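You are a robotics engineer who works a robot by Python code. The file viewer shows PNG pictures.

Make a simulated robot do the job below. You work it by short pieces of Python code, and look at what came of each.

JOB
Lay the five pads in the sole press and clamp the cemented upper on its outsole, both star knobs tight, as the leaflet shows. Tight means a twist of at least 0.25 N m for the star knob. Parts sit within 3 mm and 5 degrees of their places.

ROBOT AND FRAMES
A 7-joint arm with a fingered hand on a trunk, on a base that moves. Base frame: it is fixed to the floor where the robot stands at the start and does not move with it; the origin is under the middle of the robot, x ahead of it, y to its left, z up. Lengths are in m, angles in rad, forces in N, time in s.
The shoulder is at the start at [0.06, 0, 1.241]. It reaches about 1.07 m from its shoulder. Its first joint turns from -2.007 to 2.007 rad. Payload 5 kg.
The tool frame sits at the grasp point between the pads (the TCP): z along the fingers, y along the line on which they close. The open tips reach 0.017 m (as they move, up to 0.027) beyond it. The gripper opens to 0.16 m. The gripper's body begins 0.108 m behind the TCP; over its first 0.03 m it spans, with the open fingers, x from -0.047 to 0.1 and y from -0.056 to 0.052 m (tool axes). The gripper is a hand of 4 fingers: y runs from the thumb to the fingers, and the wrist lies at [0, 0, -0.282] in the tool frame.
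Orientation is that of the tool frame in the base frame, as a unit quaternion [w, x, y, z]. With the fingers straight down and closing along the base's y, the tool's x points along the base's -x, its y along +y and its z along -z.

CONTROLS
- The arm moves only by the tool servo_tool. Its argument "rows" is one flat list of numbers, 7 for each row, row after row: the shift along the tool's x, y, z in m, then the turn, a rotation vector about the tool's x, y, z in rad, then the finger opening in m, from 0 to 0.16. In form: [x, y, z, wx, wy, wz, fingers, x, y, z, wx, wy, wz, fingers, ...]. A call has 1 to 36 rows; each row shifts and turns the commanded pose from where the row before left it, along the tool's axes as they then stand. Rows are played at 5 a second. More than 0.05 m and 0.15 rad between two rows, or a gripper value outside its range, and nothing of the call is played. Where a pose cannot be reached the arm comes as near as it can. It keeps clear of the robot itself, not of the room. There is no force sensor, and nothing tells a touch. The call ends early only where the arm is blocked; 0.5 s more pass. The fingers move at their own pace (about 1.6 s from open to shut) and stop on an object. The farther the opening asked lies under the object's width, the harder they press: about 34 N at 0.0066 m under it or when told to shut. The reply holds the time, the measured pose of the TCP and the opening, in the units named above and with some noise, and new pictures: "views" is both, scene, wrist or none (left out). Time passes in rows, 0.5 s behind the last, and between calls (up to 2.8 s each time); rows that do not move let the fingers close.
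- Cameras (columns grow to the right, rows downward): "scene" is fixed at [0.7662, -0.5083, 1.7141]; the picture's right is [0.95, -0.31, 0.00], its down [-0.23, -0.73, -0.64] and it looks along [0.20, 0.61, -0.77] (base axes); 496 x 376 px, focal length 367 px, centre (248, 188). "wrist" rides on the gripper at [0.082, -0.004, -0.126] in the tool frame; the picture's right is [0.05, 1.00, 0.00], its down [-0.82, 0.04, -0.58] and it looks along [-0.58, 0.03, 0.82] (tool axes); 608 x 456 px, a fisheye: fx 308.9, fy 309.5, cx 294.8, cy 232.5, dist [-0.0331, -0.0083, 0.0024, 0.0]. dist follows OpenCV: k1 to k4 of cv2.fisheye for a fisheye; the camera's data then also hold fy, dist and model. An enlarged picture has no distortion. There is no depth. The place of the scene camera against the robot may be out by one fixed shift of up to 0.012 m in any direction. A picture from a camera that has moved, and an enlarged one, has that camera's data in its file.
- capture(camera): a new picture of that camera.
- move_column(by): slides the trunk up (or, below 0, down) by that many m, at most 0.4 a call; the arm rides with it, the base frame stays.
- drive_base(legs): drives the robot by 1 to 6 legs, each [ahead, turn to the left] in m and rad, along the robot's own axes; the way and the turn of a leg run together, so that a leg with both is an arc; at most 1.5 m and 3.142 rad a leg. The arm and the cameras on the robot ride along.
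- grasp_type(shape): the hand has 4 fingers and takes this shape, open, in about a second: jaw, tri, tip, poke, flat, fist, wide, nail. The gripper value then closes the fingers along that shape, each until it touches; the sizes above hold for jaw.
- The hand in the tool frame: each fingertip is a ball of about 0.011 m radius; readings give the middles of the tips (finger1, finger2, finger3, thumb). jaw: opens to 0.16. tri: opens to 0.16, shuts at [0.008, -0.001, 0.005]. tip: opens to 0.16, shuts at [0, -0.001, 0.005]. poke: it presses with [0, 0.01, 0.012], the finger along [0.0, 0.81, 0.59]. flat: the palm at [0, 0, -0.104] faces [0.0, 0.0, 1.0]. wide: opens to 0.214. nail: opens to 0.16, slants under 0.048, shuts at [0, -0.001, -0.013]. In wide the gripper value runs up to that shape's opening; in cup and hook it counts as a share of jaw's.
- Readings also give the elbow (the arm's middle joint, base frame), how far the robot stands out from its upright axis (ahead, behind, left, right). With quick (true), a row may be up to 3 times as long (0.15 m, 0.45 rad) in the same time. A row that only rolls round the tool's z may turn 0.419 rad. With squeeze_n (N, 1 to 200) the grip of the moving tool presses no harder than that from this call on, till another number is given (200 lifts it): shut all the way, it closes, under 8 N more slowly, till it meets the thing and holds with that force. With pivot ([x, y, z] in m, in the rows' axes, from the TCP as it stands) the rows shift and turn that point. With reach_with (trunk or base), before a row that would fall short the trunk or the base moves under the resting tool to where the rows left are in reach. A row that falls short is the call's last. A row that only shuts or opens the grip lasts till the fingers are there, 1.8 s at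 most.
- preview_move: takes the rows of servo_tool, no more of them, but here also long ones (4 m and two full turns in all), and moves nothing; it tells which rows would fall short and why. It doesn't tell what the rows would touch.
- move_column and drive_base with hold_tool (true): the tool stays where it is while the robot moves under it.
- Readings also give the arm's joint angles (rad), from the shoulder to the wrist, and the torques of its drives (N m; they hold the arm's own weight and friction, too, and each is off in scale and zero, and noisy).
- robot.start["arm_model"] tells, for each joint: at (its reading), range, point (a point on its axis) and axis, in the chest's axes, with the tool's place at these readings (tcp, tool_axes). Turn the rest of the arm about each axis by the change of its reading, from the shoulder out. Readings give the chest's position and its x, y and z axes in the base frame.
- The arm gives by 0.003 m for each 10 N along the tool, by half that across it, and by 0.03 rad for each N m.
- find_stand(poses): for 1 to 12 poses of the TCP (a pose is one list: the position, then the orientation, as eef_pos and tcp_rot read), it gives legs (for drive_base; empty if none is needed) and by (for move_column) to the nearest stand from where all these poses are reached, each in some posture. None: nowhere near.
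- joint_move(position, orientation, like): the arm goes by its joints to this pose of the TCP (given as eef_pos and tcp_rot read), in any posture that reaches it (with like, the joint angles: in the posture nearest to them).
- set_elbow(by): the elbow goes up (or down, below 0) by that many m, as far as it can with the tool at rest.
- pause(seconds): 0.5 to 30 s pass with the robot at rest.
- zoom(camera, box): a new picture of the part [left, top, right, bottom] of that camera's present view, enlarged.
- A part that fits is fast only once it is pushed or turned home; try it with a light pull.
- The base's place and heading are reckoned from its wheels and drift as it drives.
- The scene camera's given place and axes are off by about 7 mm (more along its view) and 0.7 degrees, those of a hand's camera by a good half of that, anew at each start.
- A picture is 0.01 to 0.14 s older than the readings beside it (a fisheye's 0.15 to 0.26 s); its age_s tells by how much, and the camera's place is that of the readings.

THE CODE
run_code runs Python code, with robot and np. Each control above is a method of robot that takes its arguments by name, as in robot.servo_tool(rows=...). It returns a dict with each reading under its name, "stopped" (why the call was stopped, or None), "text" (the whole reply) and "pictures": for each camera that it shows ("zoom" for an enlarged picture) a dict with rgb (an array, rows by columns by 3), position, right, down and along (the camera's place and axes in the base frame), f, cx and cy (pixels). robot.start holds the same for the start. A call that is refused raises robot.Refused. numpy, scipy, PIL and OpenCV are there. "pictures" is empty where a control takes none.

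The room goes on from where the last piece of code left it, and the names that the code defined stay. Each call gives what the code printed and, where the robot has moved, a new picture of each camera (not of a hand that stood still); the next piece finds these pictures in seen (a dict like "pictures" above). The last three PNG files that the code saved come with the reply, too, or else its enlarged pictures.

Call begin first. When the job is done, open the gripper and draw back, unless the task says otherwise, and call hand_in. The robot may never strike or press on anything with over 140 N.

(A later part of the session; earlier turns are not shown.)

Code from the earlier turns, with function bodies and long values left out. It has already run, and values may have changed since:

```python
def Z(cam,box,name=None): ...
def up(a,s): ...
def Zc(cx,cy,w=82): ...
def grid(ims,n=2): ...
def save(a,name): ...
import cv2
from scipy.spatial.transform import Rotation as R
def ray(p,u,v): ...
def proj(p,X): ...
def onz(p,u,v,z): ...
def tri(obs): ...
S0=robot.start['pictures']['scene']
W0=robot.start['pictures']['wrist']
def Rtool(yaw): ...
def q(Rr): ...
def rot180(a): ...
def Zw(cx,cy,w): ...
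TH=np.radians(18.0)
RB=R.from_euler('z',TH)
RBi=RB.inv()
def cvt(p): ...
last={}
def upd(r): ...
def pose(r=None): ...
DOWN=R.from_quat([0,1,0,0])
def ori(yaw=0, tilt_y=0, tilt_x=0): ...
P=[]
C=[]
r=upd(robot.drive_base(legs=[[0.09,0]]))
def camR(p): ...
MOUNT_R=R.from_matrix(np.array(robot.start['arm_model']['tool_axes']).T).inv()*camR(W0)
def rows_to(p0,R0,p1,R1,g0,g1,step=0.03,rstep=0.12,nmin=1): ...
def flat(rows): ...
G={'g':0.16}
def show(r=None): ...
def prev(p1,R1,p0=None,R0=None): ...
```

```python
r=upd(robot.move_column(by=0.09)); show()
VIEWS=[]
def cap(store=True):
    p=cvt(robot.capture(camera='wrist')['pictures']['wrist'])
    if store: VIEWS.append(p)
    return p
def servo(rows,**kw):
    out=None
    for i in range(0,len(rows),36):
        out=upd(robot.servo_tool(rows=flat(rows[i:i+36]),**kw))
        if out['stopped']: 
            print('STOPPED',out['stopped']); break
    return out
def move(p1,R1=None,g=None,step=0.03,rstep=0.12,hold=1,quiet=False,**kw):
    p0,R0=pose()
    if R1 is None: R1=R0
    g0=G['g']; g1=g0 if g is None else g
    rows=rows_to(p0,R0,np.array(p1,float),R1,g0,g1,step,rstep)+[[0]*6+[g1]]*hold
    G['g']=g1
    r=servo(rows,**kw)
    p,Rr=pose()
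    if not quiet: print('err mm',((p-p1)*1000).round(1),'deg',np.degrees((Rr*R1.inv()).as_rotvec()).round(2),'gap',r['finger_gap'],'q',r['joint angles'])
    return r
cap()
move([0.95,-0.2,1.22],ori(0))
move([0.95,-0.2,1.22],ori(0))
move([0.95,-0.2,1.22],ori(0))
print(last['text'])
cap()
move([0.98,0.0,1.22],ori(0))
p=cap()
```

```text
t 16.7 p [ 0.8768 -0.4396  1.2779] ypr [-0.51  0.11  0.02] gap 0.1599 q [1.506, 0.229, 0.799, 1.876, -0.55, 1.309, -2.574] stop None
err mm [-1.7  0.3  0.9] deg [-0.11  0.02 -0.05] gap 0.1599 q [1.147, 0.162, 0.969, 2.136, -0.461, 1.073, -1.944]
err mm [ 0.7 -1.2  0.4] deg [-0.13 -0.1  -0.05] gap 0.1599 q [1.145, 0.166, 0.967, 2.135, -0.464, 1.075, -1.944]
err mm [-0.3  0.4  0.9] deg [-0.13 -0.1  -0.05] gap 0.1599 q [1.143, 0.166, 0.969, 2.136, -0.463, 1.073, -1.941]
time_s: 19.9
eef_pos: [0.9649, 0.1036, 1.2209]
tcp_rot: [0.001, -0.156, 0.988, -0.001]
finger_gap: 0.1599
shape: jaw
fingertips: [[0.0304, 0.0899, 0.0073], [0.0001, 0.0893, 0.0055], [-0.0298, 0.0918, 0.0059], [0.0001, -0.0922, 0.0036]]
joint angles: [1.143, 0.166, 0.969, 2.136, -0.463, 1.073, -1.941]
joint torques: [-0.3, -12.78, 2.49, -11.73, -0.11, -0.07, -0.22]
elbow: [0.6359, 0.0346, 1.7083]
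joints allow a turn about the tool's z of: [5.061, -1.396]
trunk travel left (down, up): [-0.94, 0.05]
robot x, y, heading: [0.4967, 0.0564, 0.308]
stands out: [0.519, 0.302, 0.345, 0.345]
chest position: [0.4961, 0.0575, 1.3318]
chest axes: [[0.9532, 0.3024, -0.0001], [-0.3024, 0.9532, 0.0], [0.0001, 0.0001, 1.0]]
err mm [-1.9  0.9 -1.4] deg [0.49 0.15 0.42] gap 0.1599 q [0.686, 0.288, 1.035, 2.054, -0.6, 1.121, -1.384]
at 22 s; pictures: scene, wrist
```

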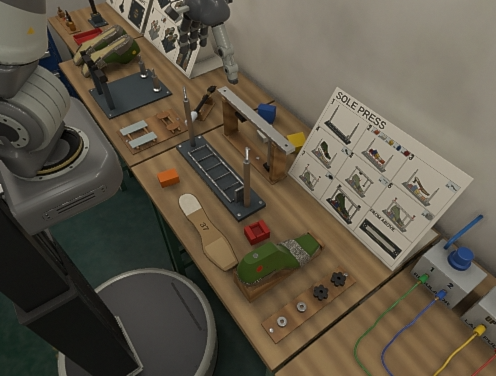

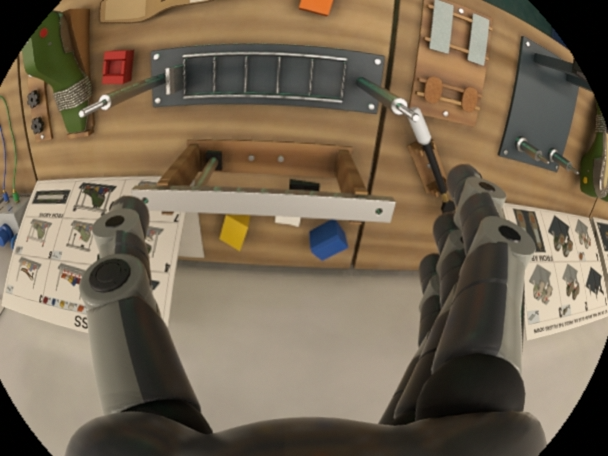

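```python
show()
for i in range(3):
    servo([[0]*6+[0.16]]); show()
for d in ([0.001,0,0],[0.001,0,0],[0,0.001,0],[0,0.001,0],[0,0,0.001],[0,0,0.001],[-0.002,-0.002,-0.002]):
    servo([d+[0,0,0,0.16]]+[[0]*6+[0.16]]*2); print(d,end=' '); show()
```

```text
t 21.9 p [0.9781 0.0009 1.2186] ypr [0.42 0.15 0.49] gap 0.1599 q [0.686, 0.288, 1.035, 2.054, -0.6, 1.121, -1.384] stop None
t 22.3 p [0.978  0.0011 1.2186] ypr [0.42 0.15 0.49] gap 0.1599 q [0.688, 0.288, 1.037, 2.056, -0.599, 1.121, -1.386] stop None
t 22.6 p [0.978  0.0012 1.2185] ypr [0.42 0.15 0.49] gap 0.1599 q [0.688, 0.288, 1.037, 2.056, -0.597, 1.121, -1.386] stop None
t 22.9 p [0.9781 0.0013 1.2185] ypr [0.42 0.15 0.49] gap 0.1599 q [0.688, 0.288, 1.037, 2.056, -0.597, 1.121, -1.386] stop None
[0.001, 0, 0] t 23.6 p [0.978  0.0012 1.2185] ypr [0.42 0.15 0.49] gap 0.1599 q [0.688, 0.288, 1.037, 2.056, -0.597, 1.121, -1.386] stop None
[0.001, 0, 0] t 24.3 p [0.9762 0.0018 1.2191] ypr [0.42 0.15 0.49] gap 0.1599 q [0.691, 0.283, 1.038, 2.059, -0.593, 1.117, -1.388] stop None
[0, 0.001, 0] t 25.0 p [0.977  0.0013 1.2185] ypr [0.42 0.15 0.49] gap 0.1599 q [0.686, 0.286, 1.037, 2.058, -0.597, 1.119, -1.384] stop None
[0, 0.001, 0] t 25.7 p [0.978  0.0027 1.2191] ypr [0.42 0.15 0.49] gap 0.1599 q [0.682, 0.29, 1.035, 2.054, -0.599, 1.121, -1.381] stop None
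[0, 0, 0.001] t 26.4 p [0.978  0.0026 1.219 ] ypr [0.42 0.15 0.49] gap 0.1599 q [0.682, 0.29, 1.035, 2.054, -0.599, 1.119, -1.381] stop None
[0, 0, 0.001] t 27.3 p [0.9771 0.0031 1.2172] ypr [0.42 0.15 0.49] gap 0.1599 q [0.682, 0.29, 1.035, 2.058, -0.599, 1.115, -1.377] stop None
[-0.002, -0.002, -0.002] t 28.0 p [0.9807 0.0005 1.2195] ypr [0.42 0.02 0.58] gap 0.1599 q [0.686, 0.29, 1.033, 2.051, -0.599, 1.122, -1.388] stop None
at 28 s; pictures: scene, wrist
```

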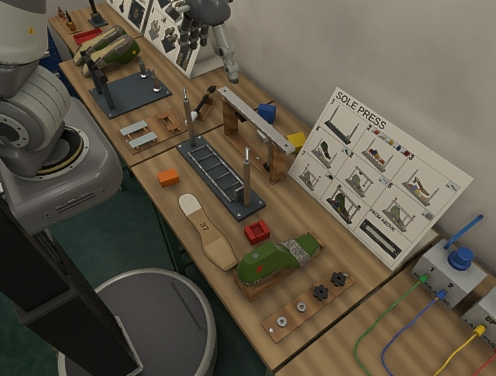

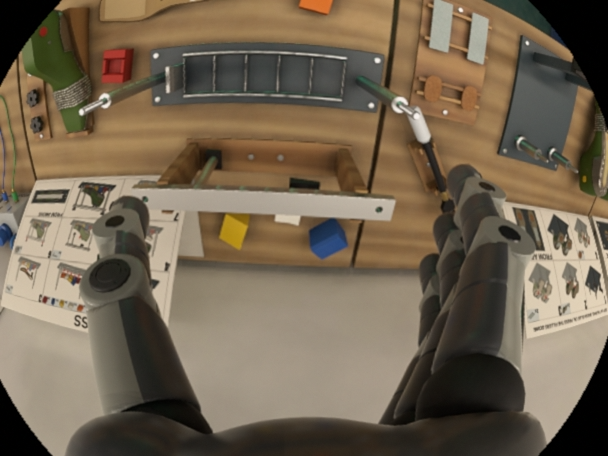

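```python
CMD={'p':pose()[0].copy(),'R':pose()[1]}
def move(p1=None,R1=None,g=None,step=0.03,rstep=0.12,hold=1,quiet=False,sync=0.3,**kw):
    p0,R0=CMD['p'],CMD['R']
    if R1 is None: R1=R0
    if p1 is None: p1=p0
    p1=np.array(p1,float)
    g0=G['g']; g1=g0 if g is None else g
    rows=rows_to(p0,R0,p1,R1,g0,g1,step,rstep)+[[0]*6+[g1]]*hold
    G['g']=g1
    r=servo(rows,**kw)
    p,Rr=pose()
    ep=p-p1; er=(Rr*R1.inv()).as_rotvec()
    if r['stopped']:
        print(r['text']); CMD['p'],CMD['R']=p,Rr
        raise RuntimeError('stopped: '+str(r['stopped']))
    CMD['p']=p1+sync*ep; CMD['R']=R.from_rotvec(sync*er)*R1
    if not quiet: print('at',p,'err mm',(ep*1000).round(1),'deg',np.degrees(er).round(2),'gap',r['finger_gap'],'q',r['joint angles'])
    return r
V=VIEWS
Wc=cap(False)
SC=cvt(S0)
print('postR top',tri([(SC,247,147),(Wc,84,112)]))
print('postL top',tri([(SC,184,88),(Wc,415,118)]))
scr=[]
for (a,b) in [((239,215),(157,56)),((260,204),(158,101)),((181,146),(376,60)),((201,138),(372,107))]:
    X,e=tri([(SC,*a),(Wc,*b)]); print(X,e); scr.append(onz(Wc,*b,0.857))
print(np.array(scr))
def zoomat(X,w=50,cam='wrist',ref=None):
    ref=ref or (CUR['p'] if cam=='wrist' else SC)
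    u,v=proj(ref,X)[0]
    W,H=(608,456) if cam=='wrist' else (496,376)
    box=[max(0,u-w/2),max(0,v-w/2),min(W,u+w/2),min(H,v+w/2)]
    return cvt(Z(cam,box))
CUR={'p':Wc}
ims=[zoomat(X,40) for X in scr]
print([ (p['f'],p['cx'],p['cy'],p['rgb'].shape) for p in ims])
save(grid([p['rgb'] for p in ims]),'a.png')
```

```text
postR top (array([ 0.9444, -0.1968,  1.1026]), array([0.0013, 0.0013]))
postL top (array([0.9446, 0.1033, 1.1016]), array([0.0025, 0.0025]))
[ 0.9062 -0.2137  0.8759] [0.0006 0.0006]
[ 0.981  -0.2157  0.8734] [0.0027 0.0027]
[0.9073 0.1198 0.8846] [0.0004 0.0004]
[0.9851 0.1254 0.8742] [0. 0.]
[[ 0.9071 -0.2224  0.857 ]
 [ 0.9866 -0.2241  0.857 ]
 [ 0.9082  0.127   0.857 ]
 [ 0.9883  0.1301  0.857 ]]
[(2268.1, 1603.4, 1962.1, (608, 608, 3)), (2268.1, 1496.0, 1446.9, (608, 608, 3)), (2268.1, -408.0, 1803.0, (608, 608, 3)), (2268.1, -325.0, 1320.2, (608, 608, 3))]
at 28 s; pictures: a.png
```

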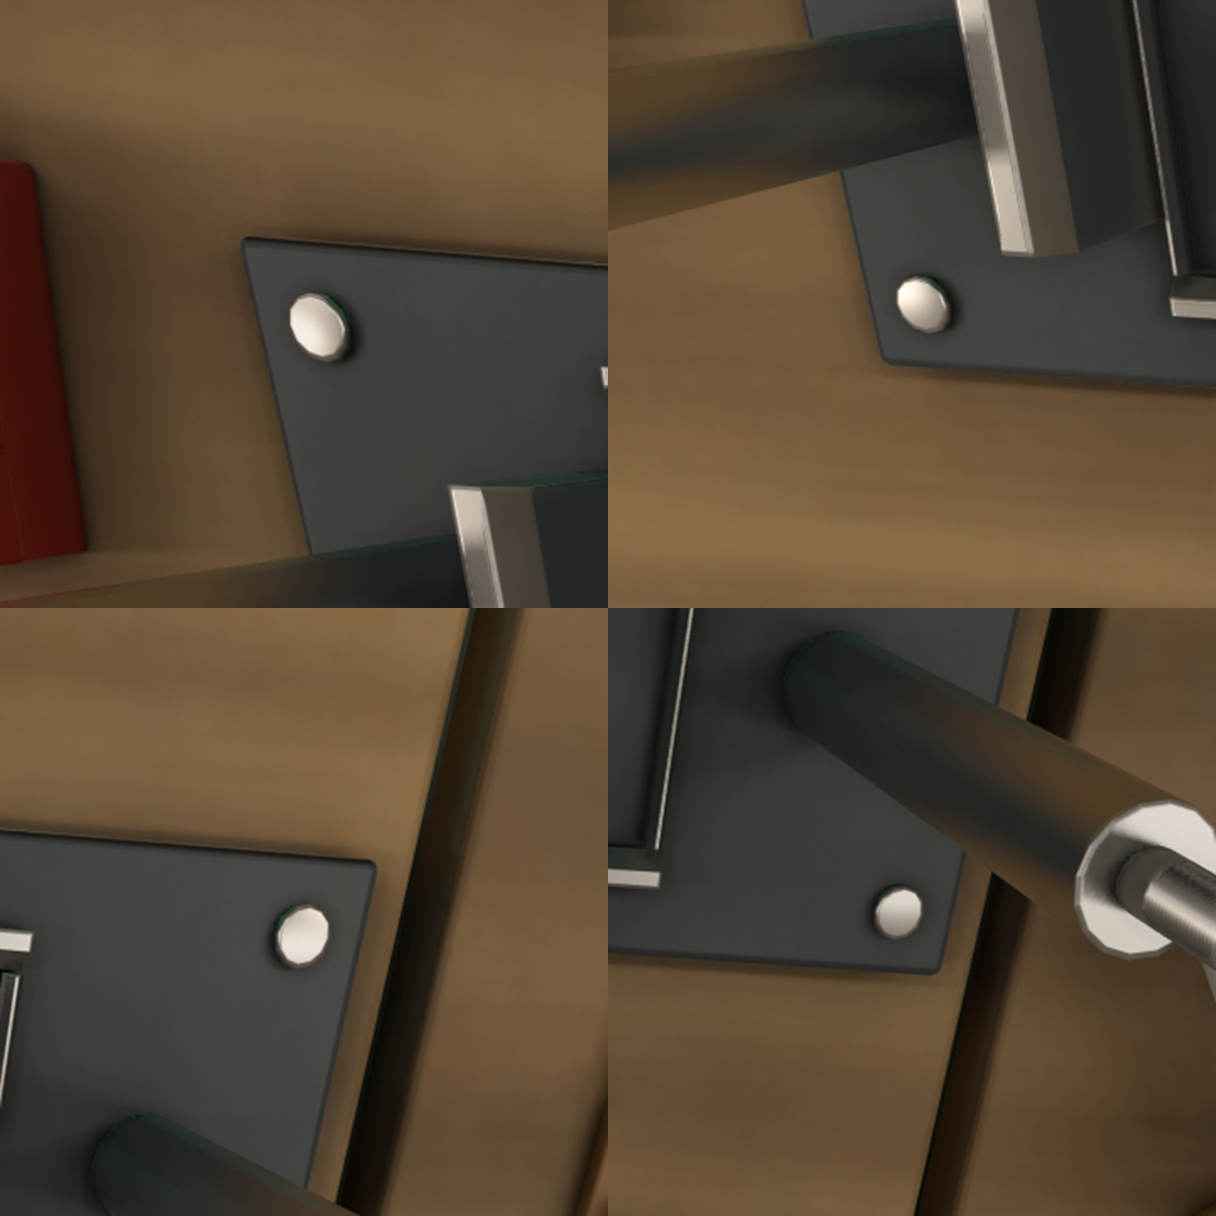

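```python
scr=np.array([[0.906,-0.216,0.872],[0.984,-0.217,0.872],[0.907,0.123,0.872],[0.985,0.125,0.872]])
CAL=[]
def calview():
    robot.pause(seconds=0.5)
    p=cap(); CUR['p']=p
    zs=[]
    for i,X in enumerate(scr):
        u,v=proj(p,X)[0]
        if 25<u<583 and 25<v<400:
            try: zs.append((i,zoomat(X,40)))
            except robot.Refused as e: print('ref',e)
    CAL.append((p,zs))
poses=[([0.98,-0.05,1.19],ori(0)),([0.86,-0.05,1.19],ori(0)),([0.9,-0.12,1.19],ori(0,25)),([0.92,-0.0,1.19],ori(45)),([0.94,-0.05,1.19],ori(-45)),([0.94,-0.0,1.19],ori(-90)),([0.94,-0.12,1.19],ori(-90,20)),([0.98,-0.05,1.19],ori(-135)),([1.0,-0.05,1.19],ori(-180)),([0.95,-0.05,1.19],ori(-180,20)),([0.95,-0.08,1.19],ori(-250))]
for p1,R1 in poses:
    t=prev(p1,R1).split('\n')[0]
    if 'every row' not in t: print('skip',p1,t); continue
    move(p1,R1); calview()
tiles=[]
for k,(p,zs) in enumerate(CAL):
    row=[np.zeros((150,150,3),np.uint8)]*4
    for i,z in zs: row[i]=cv2.resize(z['rgb'],(150,150),interpolation=cv2.INTER_AREA)
    tiles.append(np.vstack(row))
save(np.hstack(tiles),'a.png')
```

```text
at [ 0.9781 -0.0505  1.19  ] err mm [-1.9 -0.5  0. ] deg [ 0.    0.   -0.05] gap 0.1599 q [0.749, 0.312, 0.981, 2.11, -0.614, 1.033, -1.424]
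at [ 0.8578 -0.0488  1.191 ] err mm [-2.2  1.2  1. ] deg [-0.02 -0.11 -0.05] gap 0.1599 q [0.895, -0.182, 1.007, 2.44, -0.04, 0.946, -1.868]
at [ 0.8983 -0.1204  1.1894] err mm [-1.7 -0.4 -0.6] deg [-0.28  0.19 -0.25] gap 0.1599 q [0.794, 0.456, 0.901, 2.019, -0.766, 1.548, -1.738]
at [0.9209 0.0004 1.1883] err mm [ 0.9  0.4 -1.7] deg [ 0.03 -0.11  0.03] gap 0.1599 q [0.908, 0.244, 1.276, 2.25, -0.581, 0.986, -2.049]
at [ 0.9405 -0.0493  1.1893] err mm [ 0.5  0.7 -0.7] deg [ 0.    0.   -0.18] gap 0.1599 q [0.723, 0.166, 0.909, 2.218, -0.433, 0.967, -0.745]
at [ 0.9398 -0.0006  1.1906] err mm [-0.2 -0.6  0.6] deg [-0.36  0.3  -0.34] gap 0.1599 q [0.49, 0.178, 0.803, 2.19, -0.44, 0.983, 0.162]
at [ 0.9394 -0.1203  1.189 ] err mm [-0.6 -0.3 -1. ] deg [-0.17 -0.22 -0.2 ] gap 0.1599 q [0.997, 0.218, 0.775, 2.203, -0.03, 1.021, -0.672]
at [ 0.9806 -0.0502  1.1902] err mm [ 0.6 -0.2  0.2] deg [0.11 0.03 0.03] gap 0.1599 q [0.454, 0.234, 0.63, 2.105, -0.445, 0.998, 0.794]
at [ 0.9997 -0.0499  1.1901] err mm [-0.3  0.1  0.1] deg [ 0.    0.   -0.05] gap 0.1599 q [0.34, 0.267, 0.513, 2.046, -0.442, 1.016, 1.56]
at [ 0.9497 -0.0482  1.191 ] err mm [-0.3  1.8  1. ] deg [ 0.02 -0.07  0.35] gap 0.1599 q [0.377, -0.077, 0.532, 2.471, -0.143, 0.454, 1.63]
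at [ 0.9499 -0.0797  1.1896] err mm [-0.1  0.3 -0.4] deg [0.16 0.16 0.3 ] gap 0.1599 q [0.41, 0.138, 0.489, 2.197, -0.339, 0.963, 2.658]
at 54 s; pictures: scene, wrist, a.png
```

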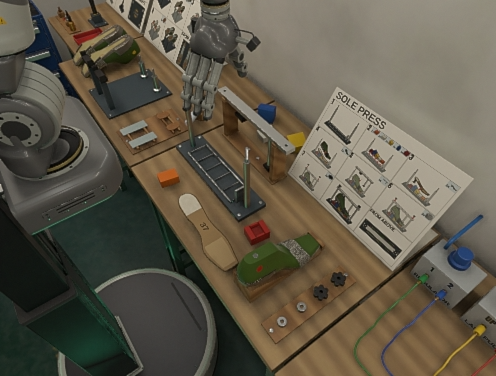

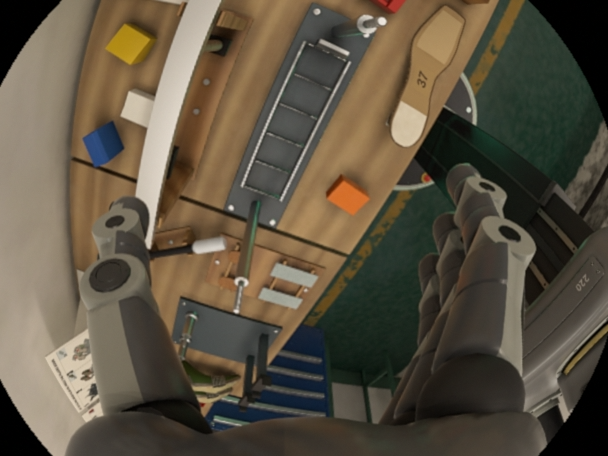

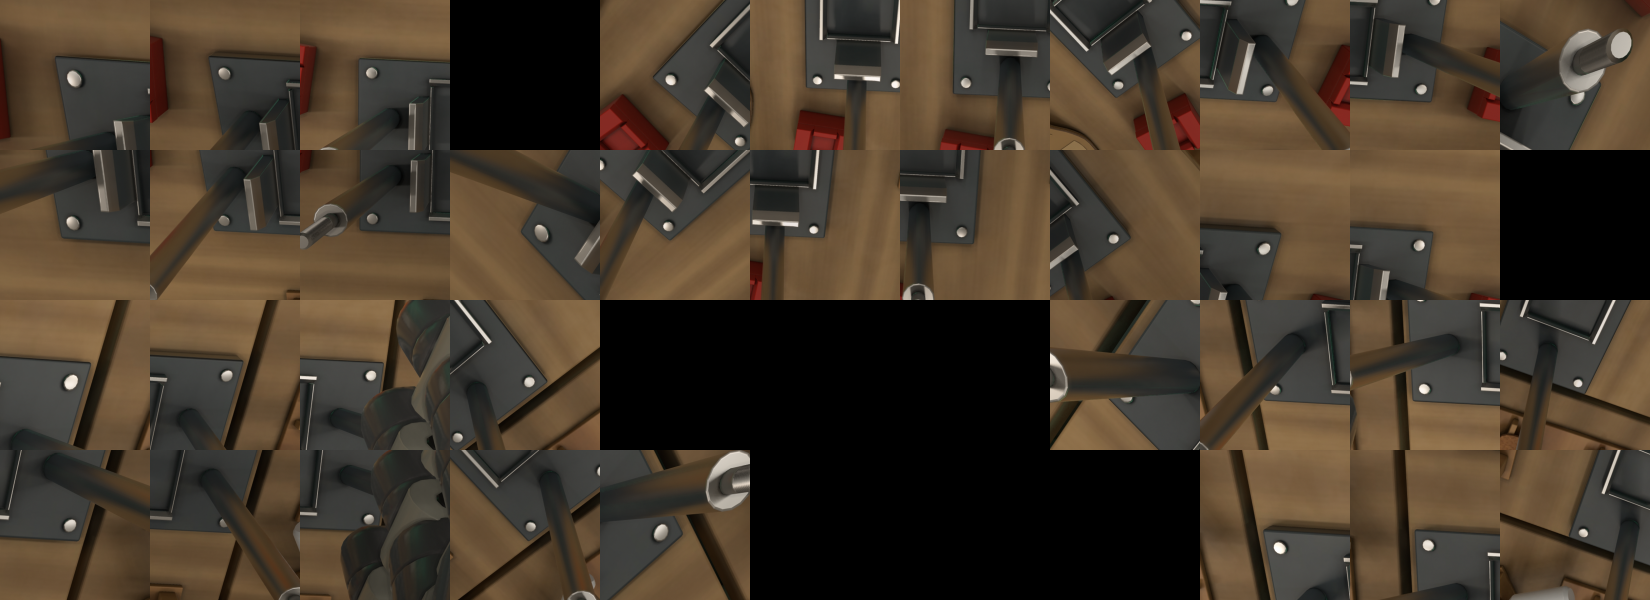

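```python
from scipy.optimize import least_squares
from scipy import ndimage as ndi
def blob(z,X,rad=0.004,search=110):
    u0,v0=proj(z,X)[0]
    g=cv2.GaussianBlur(z['rgb'].astype(np.float32).min(2),(0,0),1.0)
    m=g>105
    m=ndi.binary_fill_holes(m)
    lab,n=ndi.label(m)
    dz=(X-z['position'])@z['along']; rp=z['f']*rad/dz
    best=None
    for j in range(1,n+1):
        ys,xs=np.nonzero(lab==j)
        a=len(xs)
        if a<0.45*np.pi*rp**2 or a>2.5*np.pi*rp**2: continue
        c=np.array([xs.mean()+.5,ys.mean()+.5]); ev=np.linalg.eigvalsh(np.cov(xs,ys))
        if ev[1]/ev[0]>2.6: continue
        d=np.hypot(c[0]-u0,c[1]-v0)
        if d<search and (best is None or d<best[0]): best=(d,c,a/(np.pi*rp**2))
    return best
bad={(1,1),(1,3),(7,2),(8,2),(10,0)}
OBS=[]
for k,(p,zs) in enumerate(CAL):
    for i,z in zs:
        if (k,i) in bad: continue
        b=blob(z,scr[i])
        if b is not None: OBS.append((k,i,z,b[1]))
        else: print('none',k,i)
def corr(p,x):
    # x: 3 shifts and 3 turns in the camera's own axes
    p=dict(p); Rc=np.stack([p['right'],p['down'],p['along']],1)
    U,_,Vt=np.linalg.svd(Rc); Rc=U@Vt
    p['position']=p['position']+Rc@x[:3]
    Rn=Rc@R.from_rotvec(x[3:6]).as_matrix()
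    p['right'],p['down'],p['along']=Rn.T
    return p
def res(x):
    Xs=x[6:].reshape(-1,3); out=[]
    for k,i,z,c in OBS:
        zz=corr(z,x); o,d=ray(zz,*c); e=(Xs[i]-o); e=e-d*(e@d); out+=list(e*1000)
    return np.array(out)
x0=np.r_[np.zeros(6),scr.ravel()]
print('rms0',np.sqrt((res(x0)**2).mean()*3))
s=least_squares(res,x0,loss='soft_l1',f_scale=0.5,x_scale=0.001)
print(s.x[:3]*1000,np.degrees(s.x[3:6])); print(s.x[6:].reshape(-1,3))
e=res(s.x).reshape(-1,3)
for (k,i,z,c),ee in zip(OBS,e): print(k,i,ee.round(2))
J=s.jac; print('sd',np.sqrt(np.diag(np.linalg.inv(J.T@J)))*1000*0.4)
```

```text
none 2 1
none 3 1
rms0 9.340127502699806
[ 0.5919 -7.5708 -5.5156] [-0.275   0.059   0.1147]
[[ 0.8979 -0.2209  0.8646]
 [ 0.9749 -0.2204  0.8673]
 [ 0.9012  0.1291  0.8647]
 [ 0.9777  0.1275  0.8665]]
0 0 [ 0.42  0.26 -0.08]
0 1 [ 1.41  1.01 -0.11]
0 2 [0.21 0.77 0.32]
0 3 [0.33 0.49 0.26]
1 0 [ 0.92 -0.31  0.38]
1 2 [ 0.19 -1.28 -0.45]
2 0 [ 0.    0.62 -0.13]
2 2 [-0.16  0.13  0.06]
2 3 [-0.02  0.08  0.03]
3 2 [-0.27 -0.27 -0.14]
3 3 [ 0.2  -0.43 -0.13]
4 0 [-2.36 -0.32  0.02]
4 1 [-1.47 -0.42 -0.12]
4 3 [-1.03 -0.18 -0.29]
5 0 [-0.6   0.57 -0.34]
5 1 [-0.27  0.04 -0.05]
6 0 [ 0.15 -0.46  0.13]
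6 1 [ 0.64  0.35 -0.05]
7 0 [-0.31  0.19  0.  ]
7 1 [-0.45 -0.07  0.1 ]
8 0 [ 1.38 -1.67  0.06]
8 1 [ 1.08 -1.49  0.3 ]
8 3 [ 0.55 -0.3  -0.25]
9 0 [-0.25  0.19 -0.02]
9 1 [-0.21  0.09 -0.03]
9 2 [0.35 0.22 0.01]
9 3 [-0.01  0.08  0.03]
10 2 [-0.24 -0.01  0.04]
10 3 [-0.45  0.34  0.23]
sd [1.7454 1.3761 0.8044 2.8748 3.0712 1.9661 0.3681 0.5728 1.4107 0.3613 0.7552 1.5293 0.3479 0.6748 1.4139 0.4144 0.7101 1.6068]
at 54 s; pictures: none, as the robot has not moved
```

```python
XC=s.x[:6].copy()
move([0.9,-0.05,1.2],ori(-90))
def grip(g,n=1,**kw):
    G['g']=g
    r=servo([[0]*6+[g]]*n,**kw); return r
def shape(sn):
    r=upd(robot.grasp_type(shape=sn)); G['g']=0.16; return r
def toolR_from_cam(p): return camR(p)*MOUNT_R.inv()
FT=[]
shape('tip')
def circ(z,X,rad):
    o=z['position']; d=X-o; D=np.linalg.norm(d); d=d/D
    a=np.cross(d,[0.3,0.5,0.8]); a/=np.linalg.norm(a); b=np.cross(d,a)
    t=np.linspace(0,2*np.pi,60); rr=rad*np.sqrt(1-(rad/D)**2)
    return proj(z,X-d*rad**2/D+rr*(np.outer(np.cos(t),a)+np.outer(np.sin(t),b)))
def poly(im,P,col,closed=False,th=1):
    cv2.polylines(im,[np.round((np.array(P)-.5)*16).astype(np.int32)],closed,col,th,cv2.LINE_AA,4)
tiles=[]
for g in (0.10,0.06,0.02,0.0):
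    grip(g); r=upd(robot.pause(seconds=1.0)); p=cap(False); CUR['p']=p
    tp,_=pose(); Rt=toolR_from_cam(p)
    print(g,r['finger_gap'],r['fingertips'])
    z=zoomat(tp,260 if g>0.05 else 140)
    FT.append((z,tp,Rt,np.array(r['fingertips'])))
    im=z['rgb'].copy()
    for f in np.array(r['fingertips'])[[1,3]]:
        poly(im,circ(z,tp+Rt.apply(f),0.011),(255,0,0)); poly(im,circ(corr(z,XC),tp+Rt.apply(f),0.011),(0,255,0))
    tiles.append(im)
save(grid(tiles),'a.png')
```

```text
at [ 0.902  -0.0502  1.1989] err mm [ 2.  -0.2 -1.1] deg [ 0.    0.   -0.18] gap 0.1599 q [0.454, -0.003, 0.6, 2.318, -0.253, 0.963, -0.115]
0.1 0.0999 [[0.03, 0.1248, -0.0146], [-0.0001, 0.0599, 0.0068], [-0.0297, 0.1247, -0.0149], [0.0006, -0.0634, 0.0035]]
0.06 0.0599 [[0.0294, 0.1219, -0.0125], [0.0, 0.04, 0.0068], [-0.0293, 0.1229, -0.0134], [-0.001, -0.0435, 0.0044]]
0.02 0.0207 [[0.0297, 0.1245, -0.0147], [0.0004, 0.0197, 0.0059], [-0.0301, 0.1252, -0.0146], [-0.0001, -0.0238, 0.004]]
0.0 0.0002 [[0.0295, 0.0988, 0.003], [-0.0003, 0.0073, 0.0057], [-0.0301, 0.098, 0.0031], [-0.0001, -0.0094, 0.0033]]
at 71 s; pictures: scene, wrist, a.png
```

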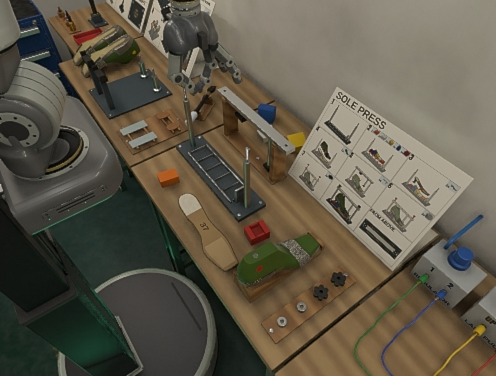

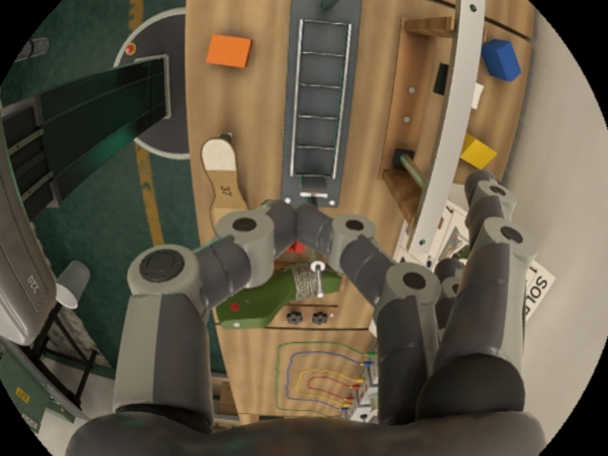

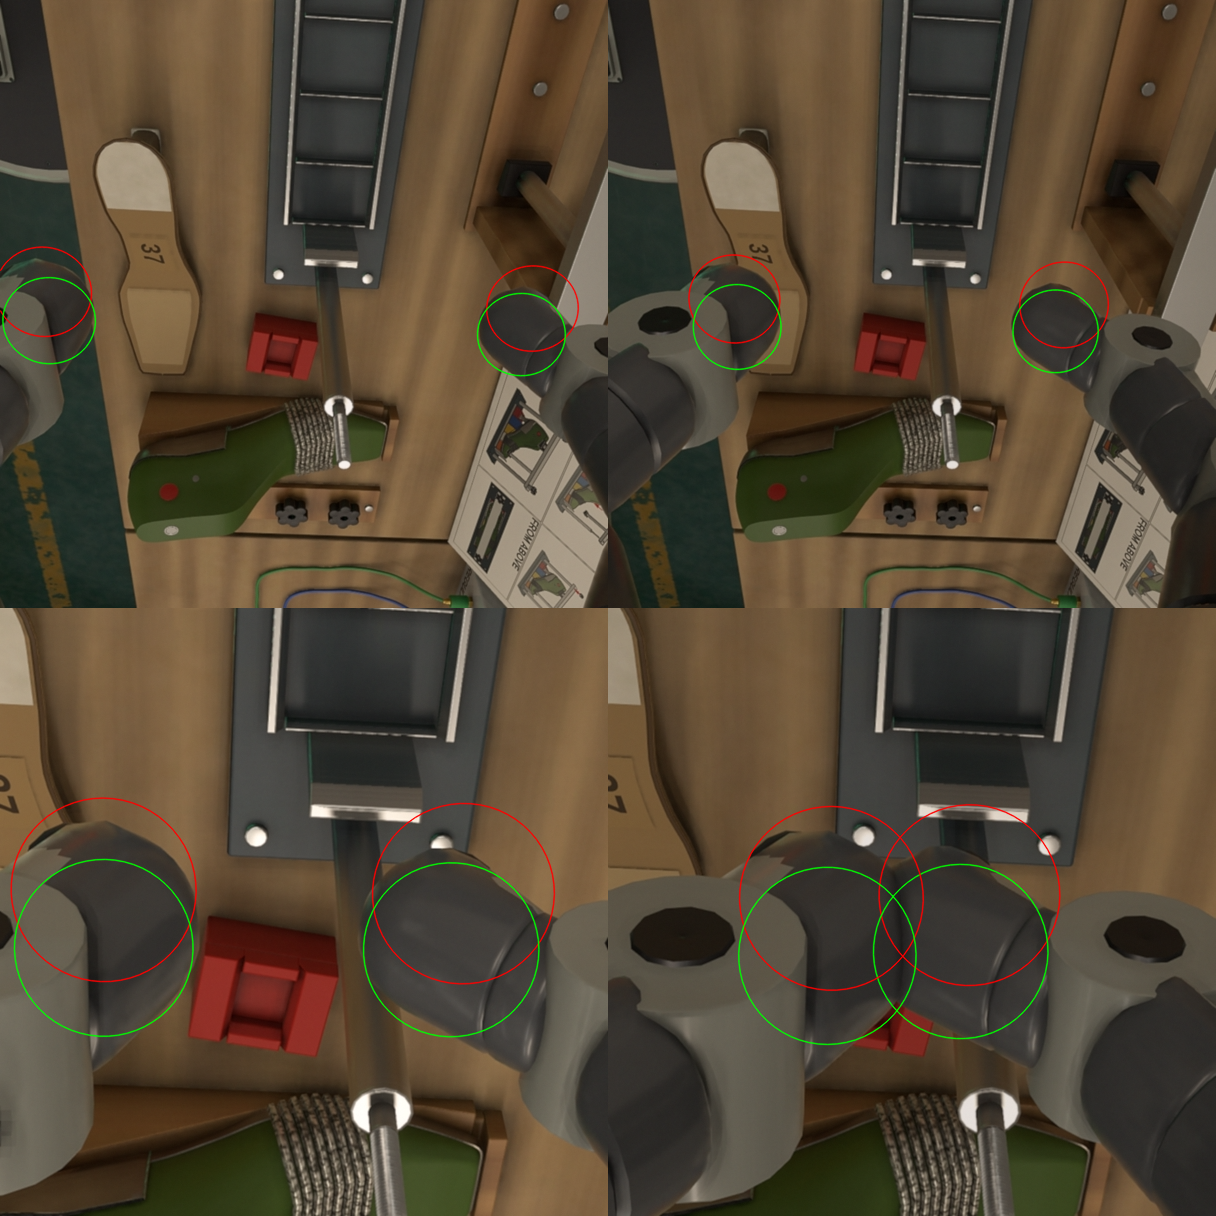

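```python
shape('jaw')
scr=np.vstack([s.x[6:].reshape(-1,3),[[0.937,-0.2,1.095],[0.939,0.106,1.095]]])
def calview():
    robot.pause(seconds=0.5)
    p=cap(); CUR['p']=corr(p,XC)
    zs=[]
    for i,X in enumerate(scr):
        u,v=proj(CUR['p'],X)[0]
        if 25<u<583 and 25<v<400 and (v<160 or 170<u<415):
            try: zs.append((i,zoomat(X,40)))
            except robot.Refused as e: print('ref',e)
    CAL.append((p,zs))
n0=len(CAL)
poses=[([0.937,-0.2,1.15],ori(y)) for y in (0,-60,-120,-180,-240)]+[([0.939,0.106,1.15],ori(y)) for y in (-240,-180,-120,-60,0,50)]
for p1,R1 in poses:
    # yaw the short way only in steps of 60 degrees
    t=prev(p1,R1).split('\n')[0]
    if 'every row' not in t: print('skip',p1,t); continue
    move(p1,R1); calview()
tiles=[]
for k,(p,zs) in enumerate(CAL[n0:]):
    row=[np.zeros((150,150,3),np.uint8)]*6
    for i,z in zs: row[i]=cv2.resize(z['rgb'],(150,150),interpolation=cv2.INTER_AREA)
    tiles.append(np.vstack(row))
save(np.hstack(tiles),'a.png')
```

```text
at [ 0.9356 -0.2     1.1502] err mm [-1.4 -0.   0.2] deg [ 0.23 -0.04 -0.17] gap 0.1598 q [0.714, 0.213, 0.499, 2.239, -0.367, 0.84, -1.909]
at [ 0.9369 -0.2001  1.1505] err mm [-0.1 -0.1  0.5] deg [-0.02  0.16 -0.2 ] gap 0.1598 q [0.552, 0.204, 0.33, 2.236, -0.323, 0.836, -0.897]
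at [ 0.936  -0.2     1.1504] err mm [-1.  -0.   0.4] deg [-0.15  0.07 -0.09] gap 0.1598 q [0.407, 0.194, 0.171, 2.239, -0.272, 0.831, 0.103]
at [ 0.9365 -0.2     1.15  ] err mm [-0.5  0.   0. ] deg [-0.11  0.02  0.17] gap 0.1598 q [0.323, 0.192, 0.08, 2.239, -0.244, 0.827, 1.124]
at [ 0.9379 -0.1995  1.1493] err mm [ 0.9  0.5 -0.7] deg [0.16 0.02 0.16] gap 0.1598 q [0.18, 0.194, -0.073, 2.236, -0.192, 0.833, 2.122]
at [0.9371 0.1047 1.1486] err mm [-1.9 -1.3 -1.4] deg [0.   0.   0.16] gap 0.1598 q [-0.332, 0.278, 0.182, 2.122, -0.304, 0.871, 2.939]
at [0.9397 0.1068 1.1493] err mm [ 0.7  0.8 -0.7] deg [0.02 0.11 0.19] gap 0.1598 q [-0.192, 0.293, 0.337, 2.114, -0.372, 0.881, 1.948]
at [0.9391 0.1046 1.1502] err mm [ 0.1 -1.4  0.2] deg [ 0.07  0.15 -0.02] gap 0.1598 q [-0.01, 0.314, 0.541, 2.115, -0.463, 0.897, 0.974]
at [0.9392 0.1071 1.1498] err mm [ 0.2  1.1 -0.2] deg [0.   0.   0.31] gap 0.1598 q [0.159, 0.358, 0.742, 2.117, -0.585, 0.916, 0.023]
at [0.939  0.1066 1.1493] err mm [-0.   0.6 -0.7] deg [ 0.1  -0.13  0.06] gap 0.1598 q [0.333, 0.429, 0.955, 2.122, -0.737, 0.956, -0.913]
at [0.9398 0.1065 1.1503] err mm [0.8 0.5 0.3] deg [-0.03  0.11 -0.02] gap 0.1598 q [0.447, 0.522, 1.115, 2.115, -0.897, 1.03, -1.689]
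at 103 s; pictures: scene, wrist, a.png
```

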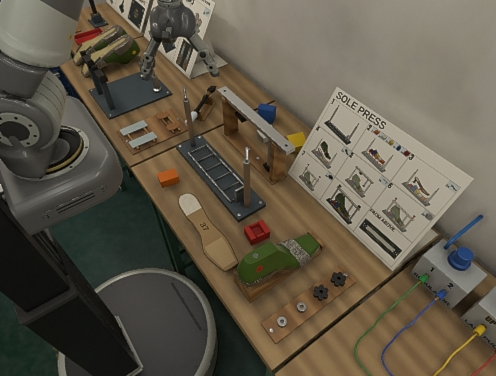

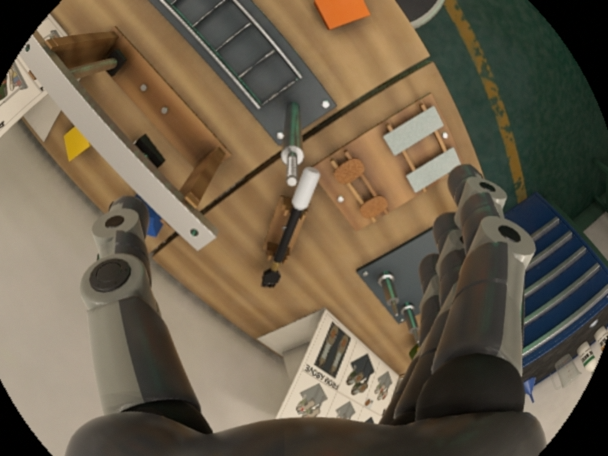

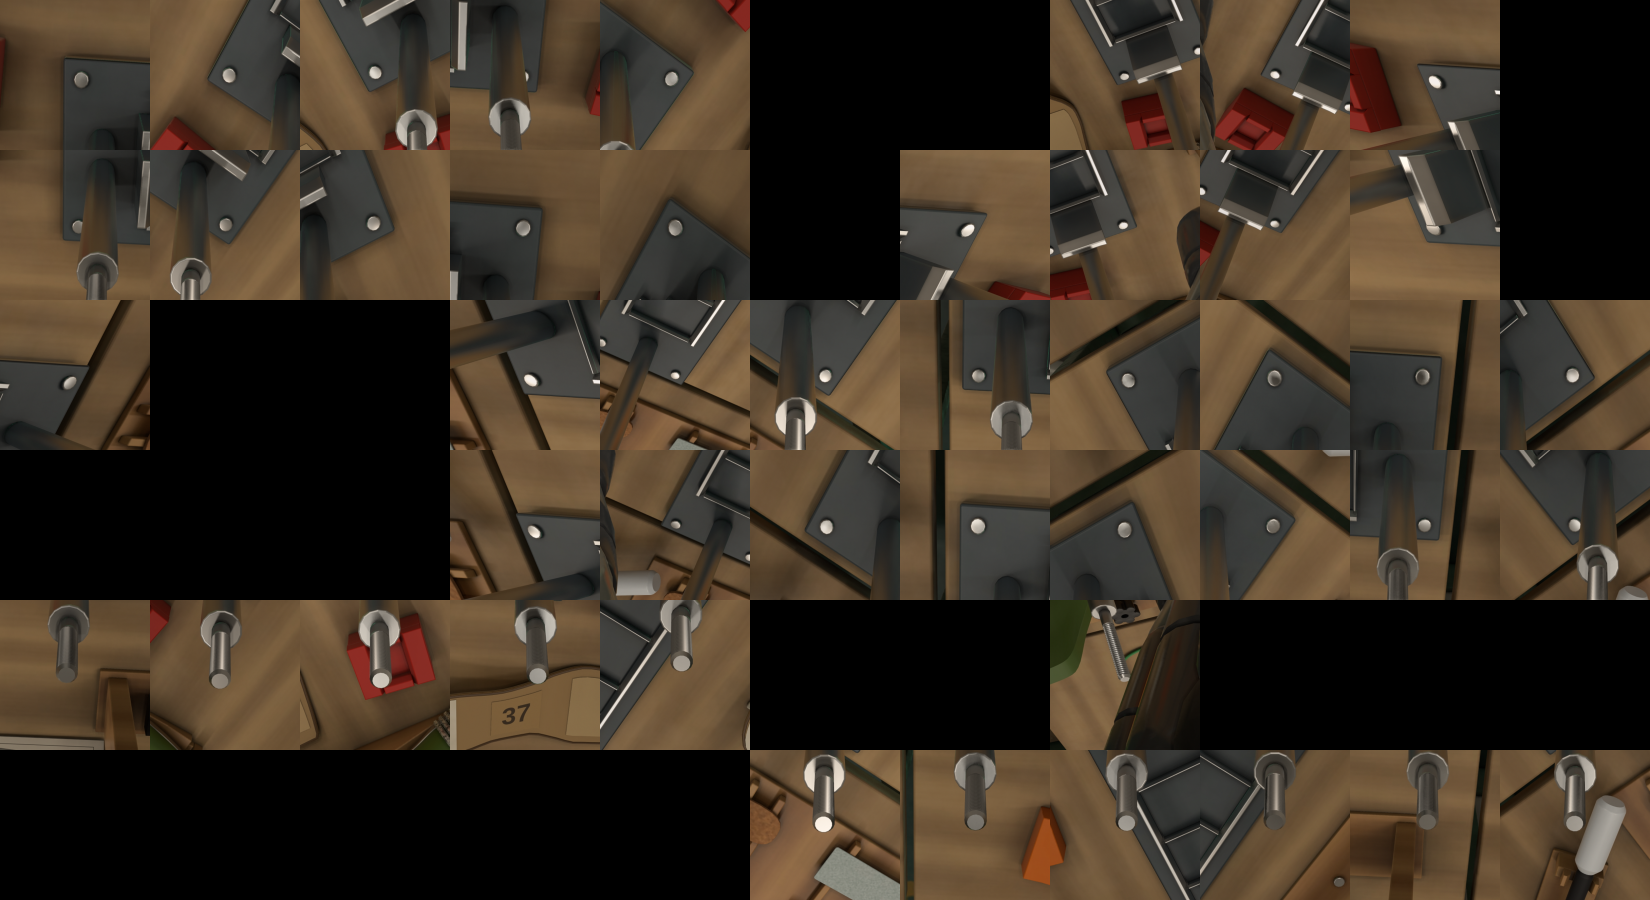

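```python
def hcirc(X,rad,n=48):
    t=np.linspace(0,2*np.pi,n,endpoint=False)
    return X+rad*np.stack([np.cos(t),np.sin(t),0*t],1)
def fitcirc(z,X,rads,search=45,zc=None):
    zc=zc or z
    im=cv2.GaussianBlur(z['rgb'].astype(np.float32),(0,0),1.2)
    gx=cv2.Sobel(im,cv2.CV_32F,1,0,ksize=3);gy=cv2.Sobel(im,cv2.CV_32F,0,1,ksize=3)
    c0=proj(zc,X)[0]; best=None
    du,dv=np.meshgrid(np.arange(-search,search+1),np.arange(-search,search+1))
    for rad in rads:
        P=proj(zc,hcirc(X,rad)); T=np.roll(P,-1,0)-np.roll(P,1,0); N=np.stack([T[:,1],-T[:,0]],1); N/=np.linalg.norm(N,axis=1)[:,None]
        sc=np.zeros(du.shape,np.float32)
        for (u,v),n in zip(P-0.5,N):
            mx=(du+u).astype(np.float32);my=(dv+v).astype(np.float32)
            a=cv2.remap(gx,mx,my,cv2.INTER_LINEAR)*n[0]+cv2.remap(gy,mx,my,cv2.INTER_LINEAR)*n[1]
            sc+=np.sqrt(np.abs(a).sum(2))
        j=np.unravel_index(sc.argmax(),sc.shape)
        if best is None or sc[j]>best[0]: best=(sc[j],c0+[du[j],dv[j]],rad,P+[du[j],dv[j]])
    return best
bad={(1,1),(1,3),(7,2),(8,2),(10,0),(11,1),(14,0),(18,4),(20,1),(21,3)}
OBS=[];tl=[]
for k,(p,zs) in enumerate(CAL):
    for i,z in zs:
        if (k,i) in bad: continue
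        b=fitcirc(z,scr[i],[0.0038,0.004,0.0042] if i<4 else [0.0026,0.0028,0.003],zc=corr(z,XC))
        OBS.append((k,i,z,b[1]))
        im=z['rgb'].copy(); poly(im,b[3],(0,255,0),True)
        u,v=b[1].astype(int); t=cv2.getRectSubPix(im,(110,110),(float(u),float(v))); cv2.putText(t,f'{k},{i} {b[2]*1000:.1f}',(2,12),0,0.4,(255,255,0)); tl.append(t)
while len(tl)%13: tl.append(tl[0]*0)
save(grid(tl,13),'a.png')
```

```text
at 103 s; pictures: a.png
```

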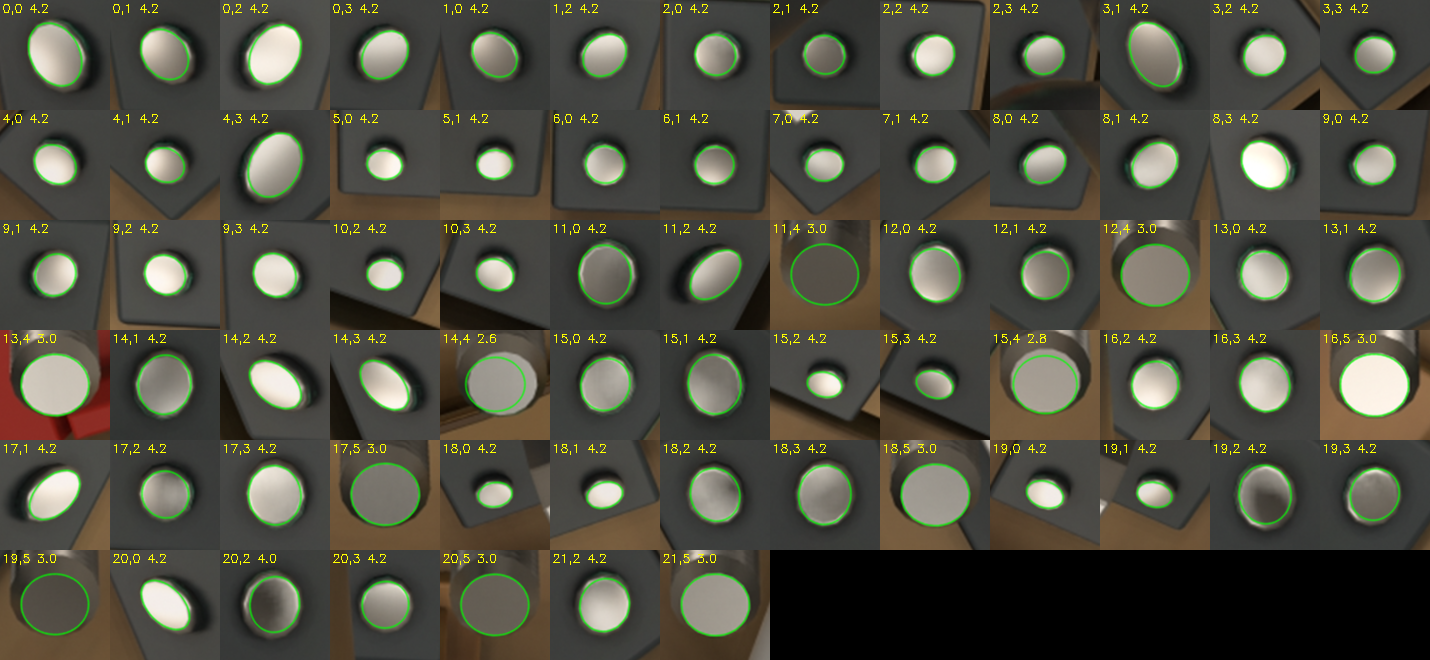

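```python
OBS=[]
for k,(p,zs) in enumerate(CAL):
    for i,z in zs:
        if (k,i) in bad: continue
        b=fitcirc(z,scr[i],[0.0044,0.0046] if i<4 else [0.0031,0.0032],zc=corr(z,XC))
        OBS.append((k,i,z,b[1]))
NV=len(CAL)
def viewfix(p,d):
    # d: shift and turn of the tool about its wrist point, bench axes
    p=dict(p); Rt=toolR_from_cam(p); piv=p['position']+Rt.apply([-0.082,0.004,-0.15])
    Q=R.from_rotvec(d[3:6])
    p['position']=piv+Q.apply(p['position']-piv)+d[:3]
    for k in ('right','down','along'): p[k]=Q.apply(p[k])
    return p
def res2(x,sp=0.0005,sr=0.0017):
    Xs=x[6:24].reshape(-1,3); D=x[24:].reshape(-1,6); out=[]
    for k,i,z,c in OBS:
        zz=corr(viewfix(z,D[k]),x); o,d=ray(zz,*c); e=(Xs[i]-o); e=e-d*(e@d); out+=list(e/0.0002)
    return np.r_[out,(D[:,:3]/sp).ravel(),(D[:,3:]/sr).ravel()]
x0=np.r_[XC,scr.ravel(),np.zeros(NV*6)]
s2=least_squares(res2,x0,loss='soft_l1',f_scale=2,x_scale=0.001,max_nfev=12)
print(s2.x[:3]*1000,np.degrees(s2.x[3:6])); Xs=s2.x[6:24].reshape(-1,3); print(Xs)
D=s2.x[24:].reshape(-1,6); print(np.c_[D[:,:3]*1000,np.degrees(D[:,3:])].round(2))
e=res2(s2.x)[:len(OBS)*3]*0.2; print('rms',np.sqrt((e**2).mean()*1.5))
J=s2.jac; print('sd',np.sqrt(np.diag(np.linalg.inv(J.T@J)))[:24]*1000)
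```

```text
[ 0.1889 -4.0625 -4.684 ] [ 0.1105  0.1306 -0.0202]
[[ 0.8989 -0.219   0.8687]
 [ 0.975  -0.2195  0.8688]
 [ 0.9012  0.1274  0.869 ]
 [ 0.9772  0.1269  0.8691]
 [ 0.937  -0.2039  1.0985]
 [ 0.939   0.1062  1.0981]]
[[ 0.06  0.19 -0.46  0.09 -0.03  0.01]
 [ 0.28 -0.14 -0.84 -0.06 -0.1  -0.03]
 [ 0.02  0.28 -0.32  0.06 -0.02 -0.  ]
 [-0.05 -0.06  0.73 -0.05  0.01 -0.  ]
 [-0.25 -0.04  0.02 -0.    0.11 -0.1 ]
 [-0.04 -0.03  0.03 -0.02  0.01 -0.02]
 [ 0.07  0.06 -0.02  0.02 -0.02  0.02]
 [-0.08  0.01  0.08 -0.01  0.04 -0.01]
 [ 0.22 -0.17  0.86 -0.07 -0.07  0.06]
 [ 0.02  0.13  0.1   0.04 -0.01 -0.09]
 [-0.12  0.14  0.11  0.07  0.05  0.02]
 [-0.33 -0.1  -0.33 -0.1   0.03  0.02]
 [ 0.15 -0.15  0.22  0.01  0.04 -0.01]
 [-0.37 -0.08  0.06 -0.09 -0.01  0.01]
 [ 0.37 -0.15 -0.49  0.02 -0.06  0.02]
 [ 0.12  0.19  0.21 -0.03  0.02 -0.01]
 [-0.2  -0.32  0.01 -0.05 -0.   -0.01]
 [-0.01  0.05 -0.15  0.03  0.07  0.04]
 [-0.21  0.4   0.54  0.06 -0.03  0.06]
 [ 0.39  0.01 -0.55 -0.04 -0.03  0.05]
 [ 0.22 -0.28  0.34 -0.01  0.01 -0.04]
 [-0.22  0.08 -0.1   0.02  0.02 -0.  ]]
rms 0.06857093204109391
sd [0.266  1.1392 1.6168 1.1142 1.1854 1.697  0.4432 0.4541 2.0077 0.436  0.4582 2.0062 0.4185 0.4408 1.9821 0.4233 0.4388 1.9792 0.3134 0.3155 1.9614 0.2852
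 0.2931 1.9568]
at 103 s; pictures: none, as the robot has not moved
```

```python
XC=s2.x[:6].copy()
tiles=[]
for z,tp,Rt,fts in FT[:3]:
    im=z['rgb'].copy()
    c=proj(corr(z,XC),tp+Rt.apply(fts[1]))[0]
    s_=3 if len(tiles)<2 else 2
    zz=dict(corr(z,XC)); zz['f']*=s_; zz['cx']*=s_; zz['cy']*=s_
    im=up(im,s_).copy()
    for f in fts[[1,3]]: poly(im,circ(zz,tp+Rt.apply(f),0.011),(0,255,0))
    for f in fts[[3,1]]:
        c=proj(zz,tp+Rt.apply(f))[0]
        tiles.append(cv2.getRectSubPix(im,(480,480),(float(c[0]),float(c[1]))))
save(grid([tiles[i] for i in (0,2,4,1,3,5)],3),'a.png')
```

```text
at 103 s; pictures: a.png
```

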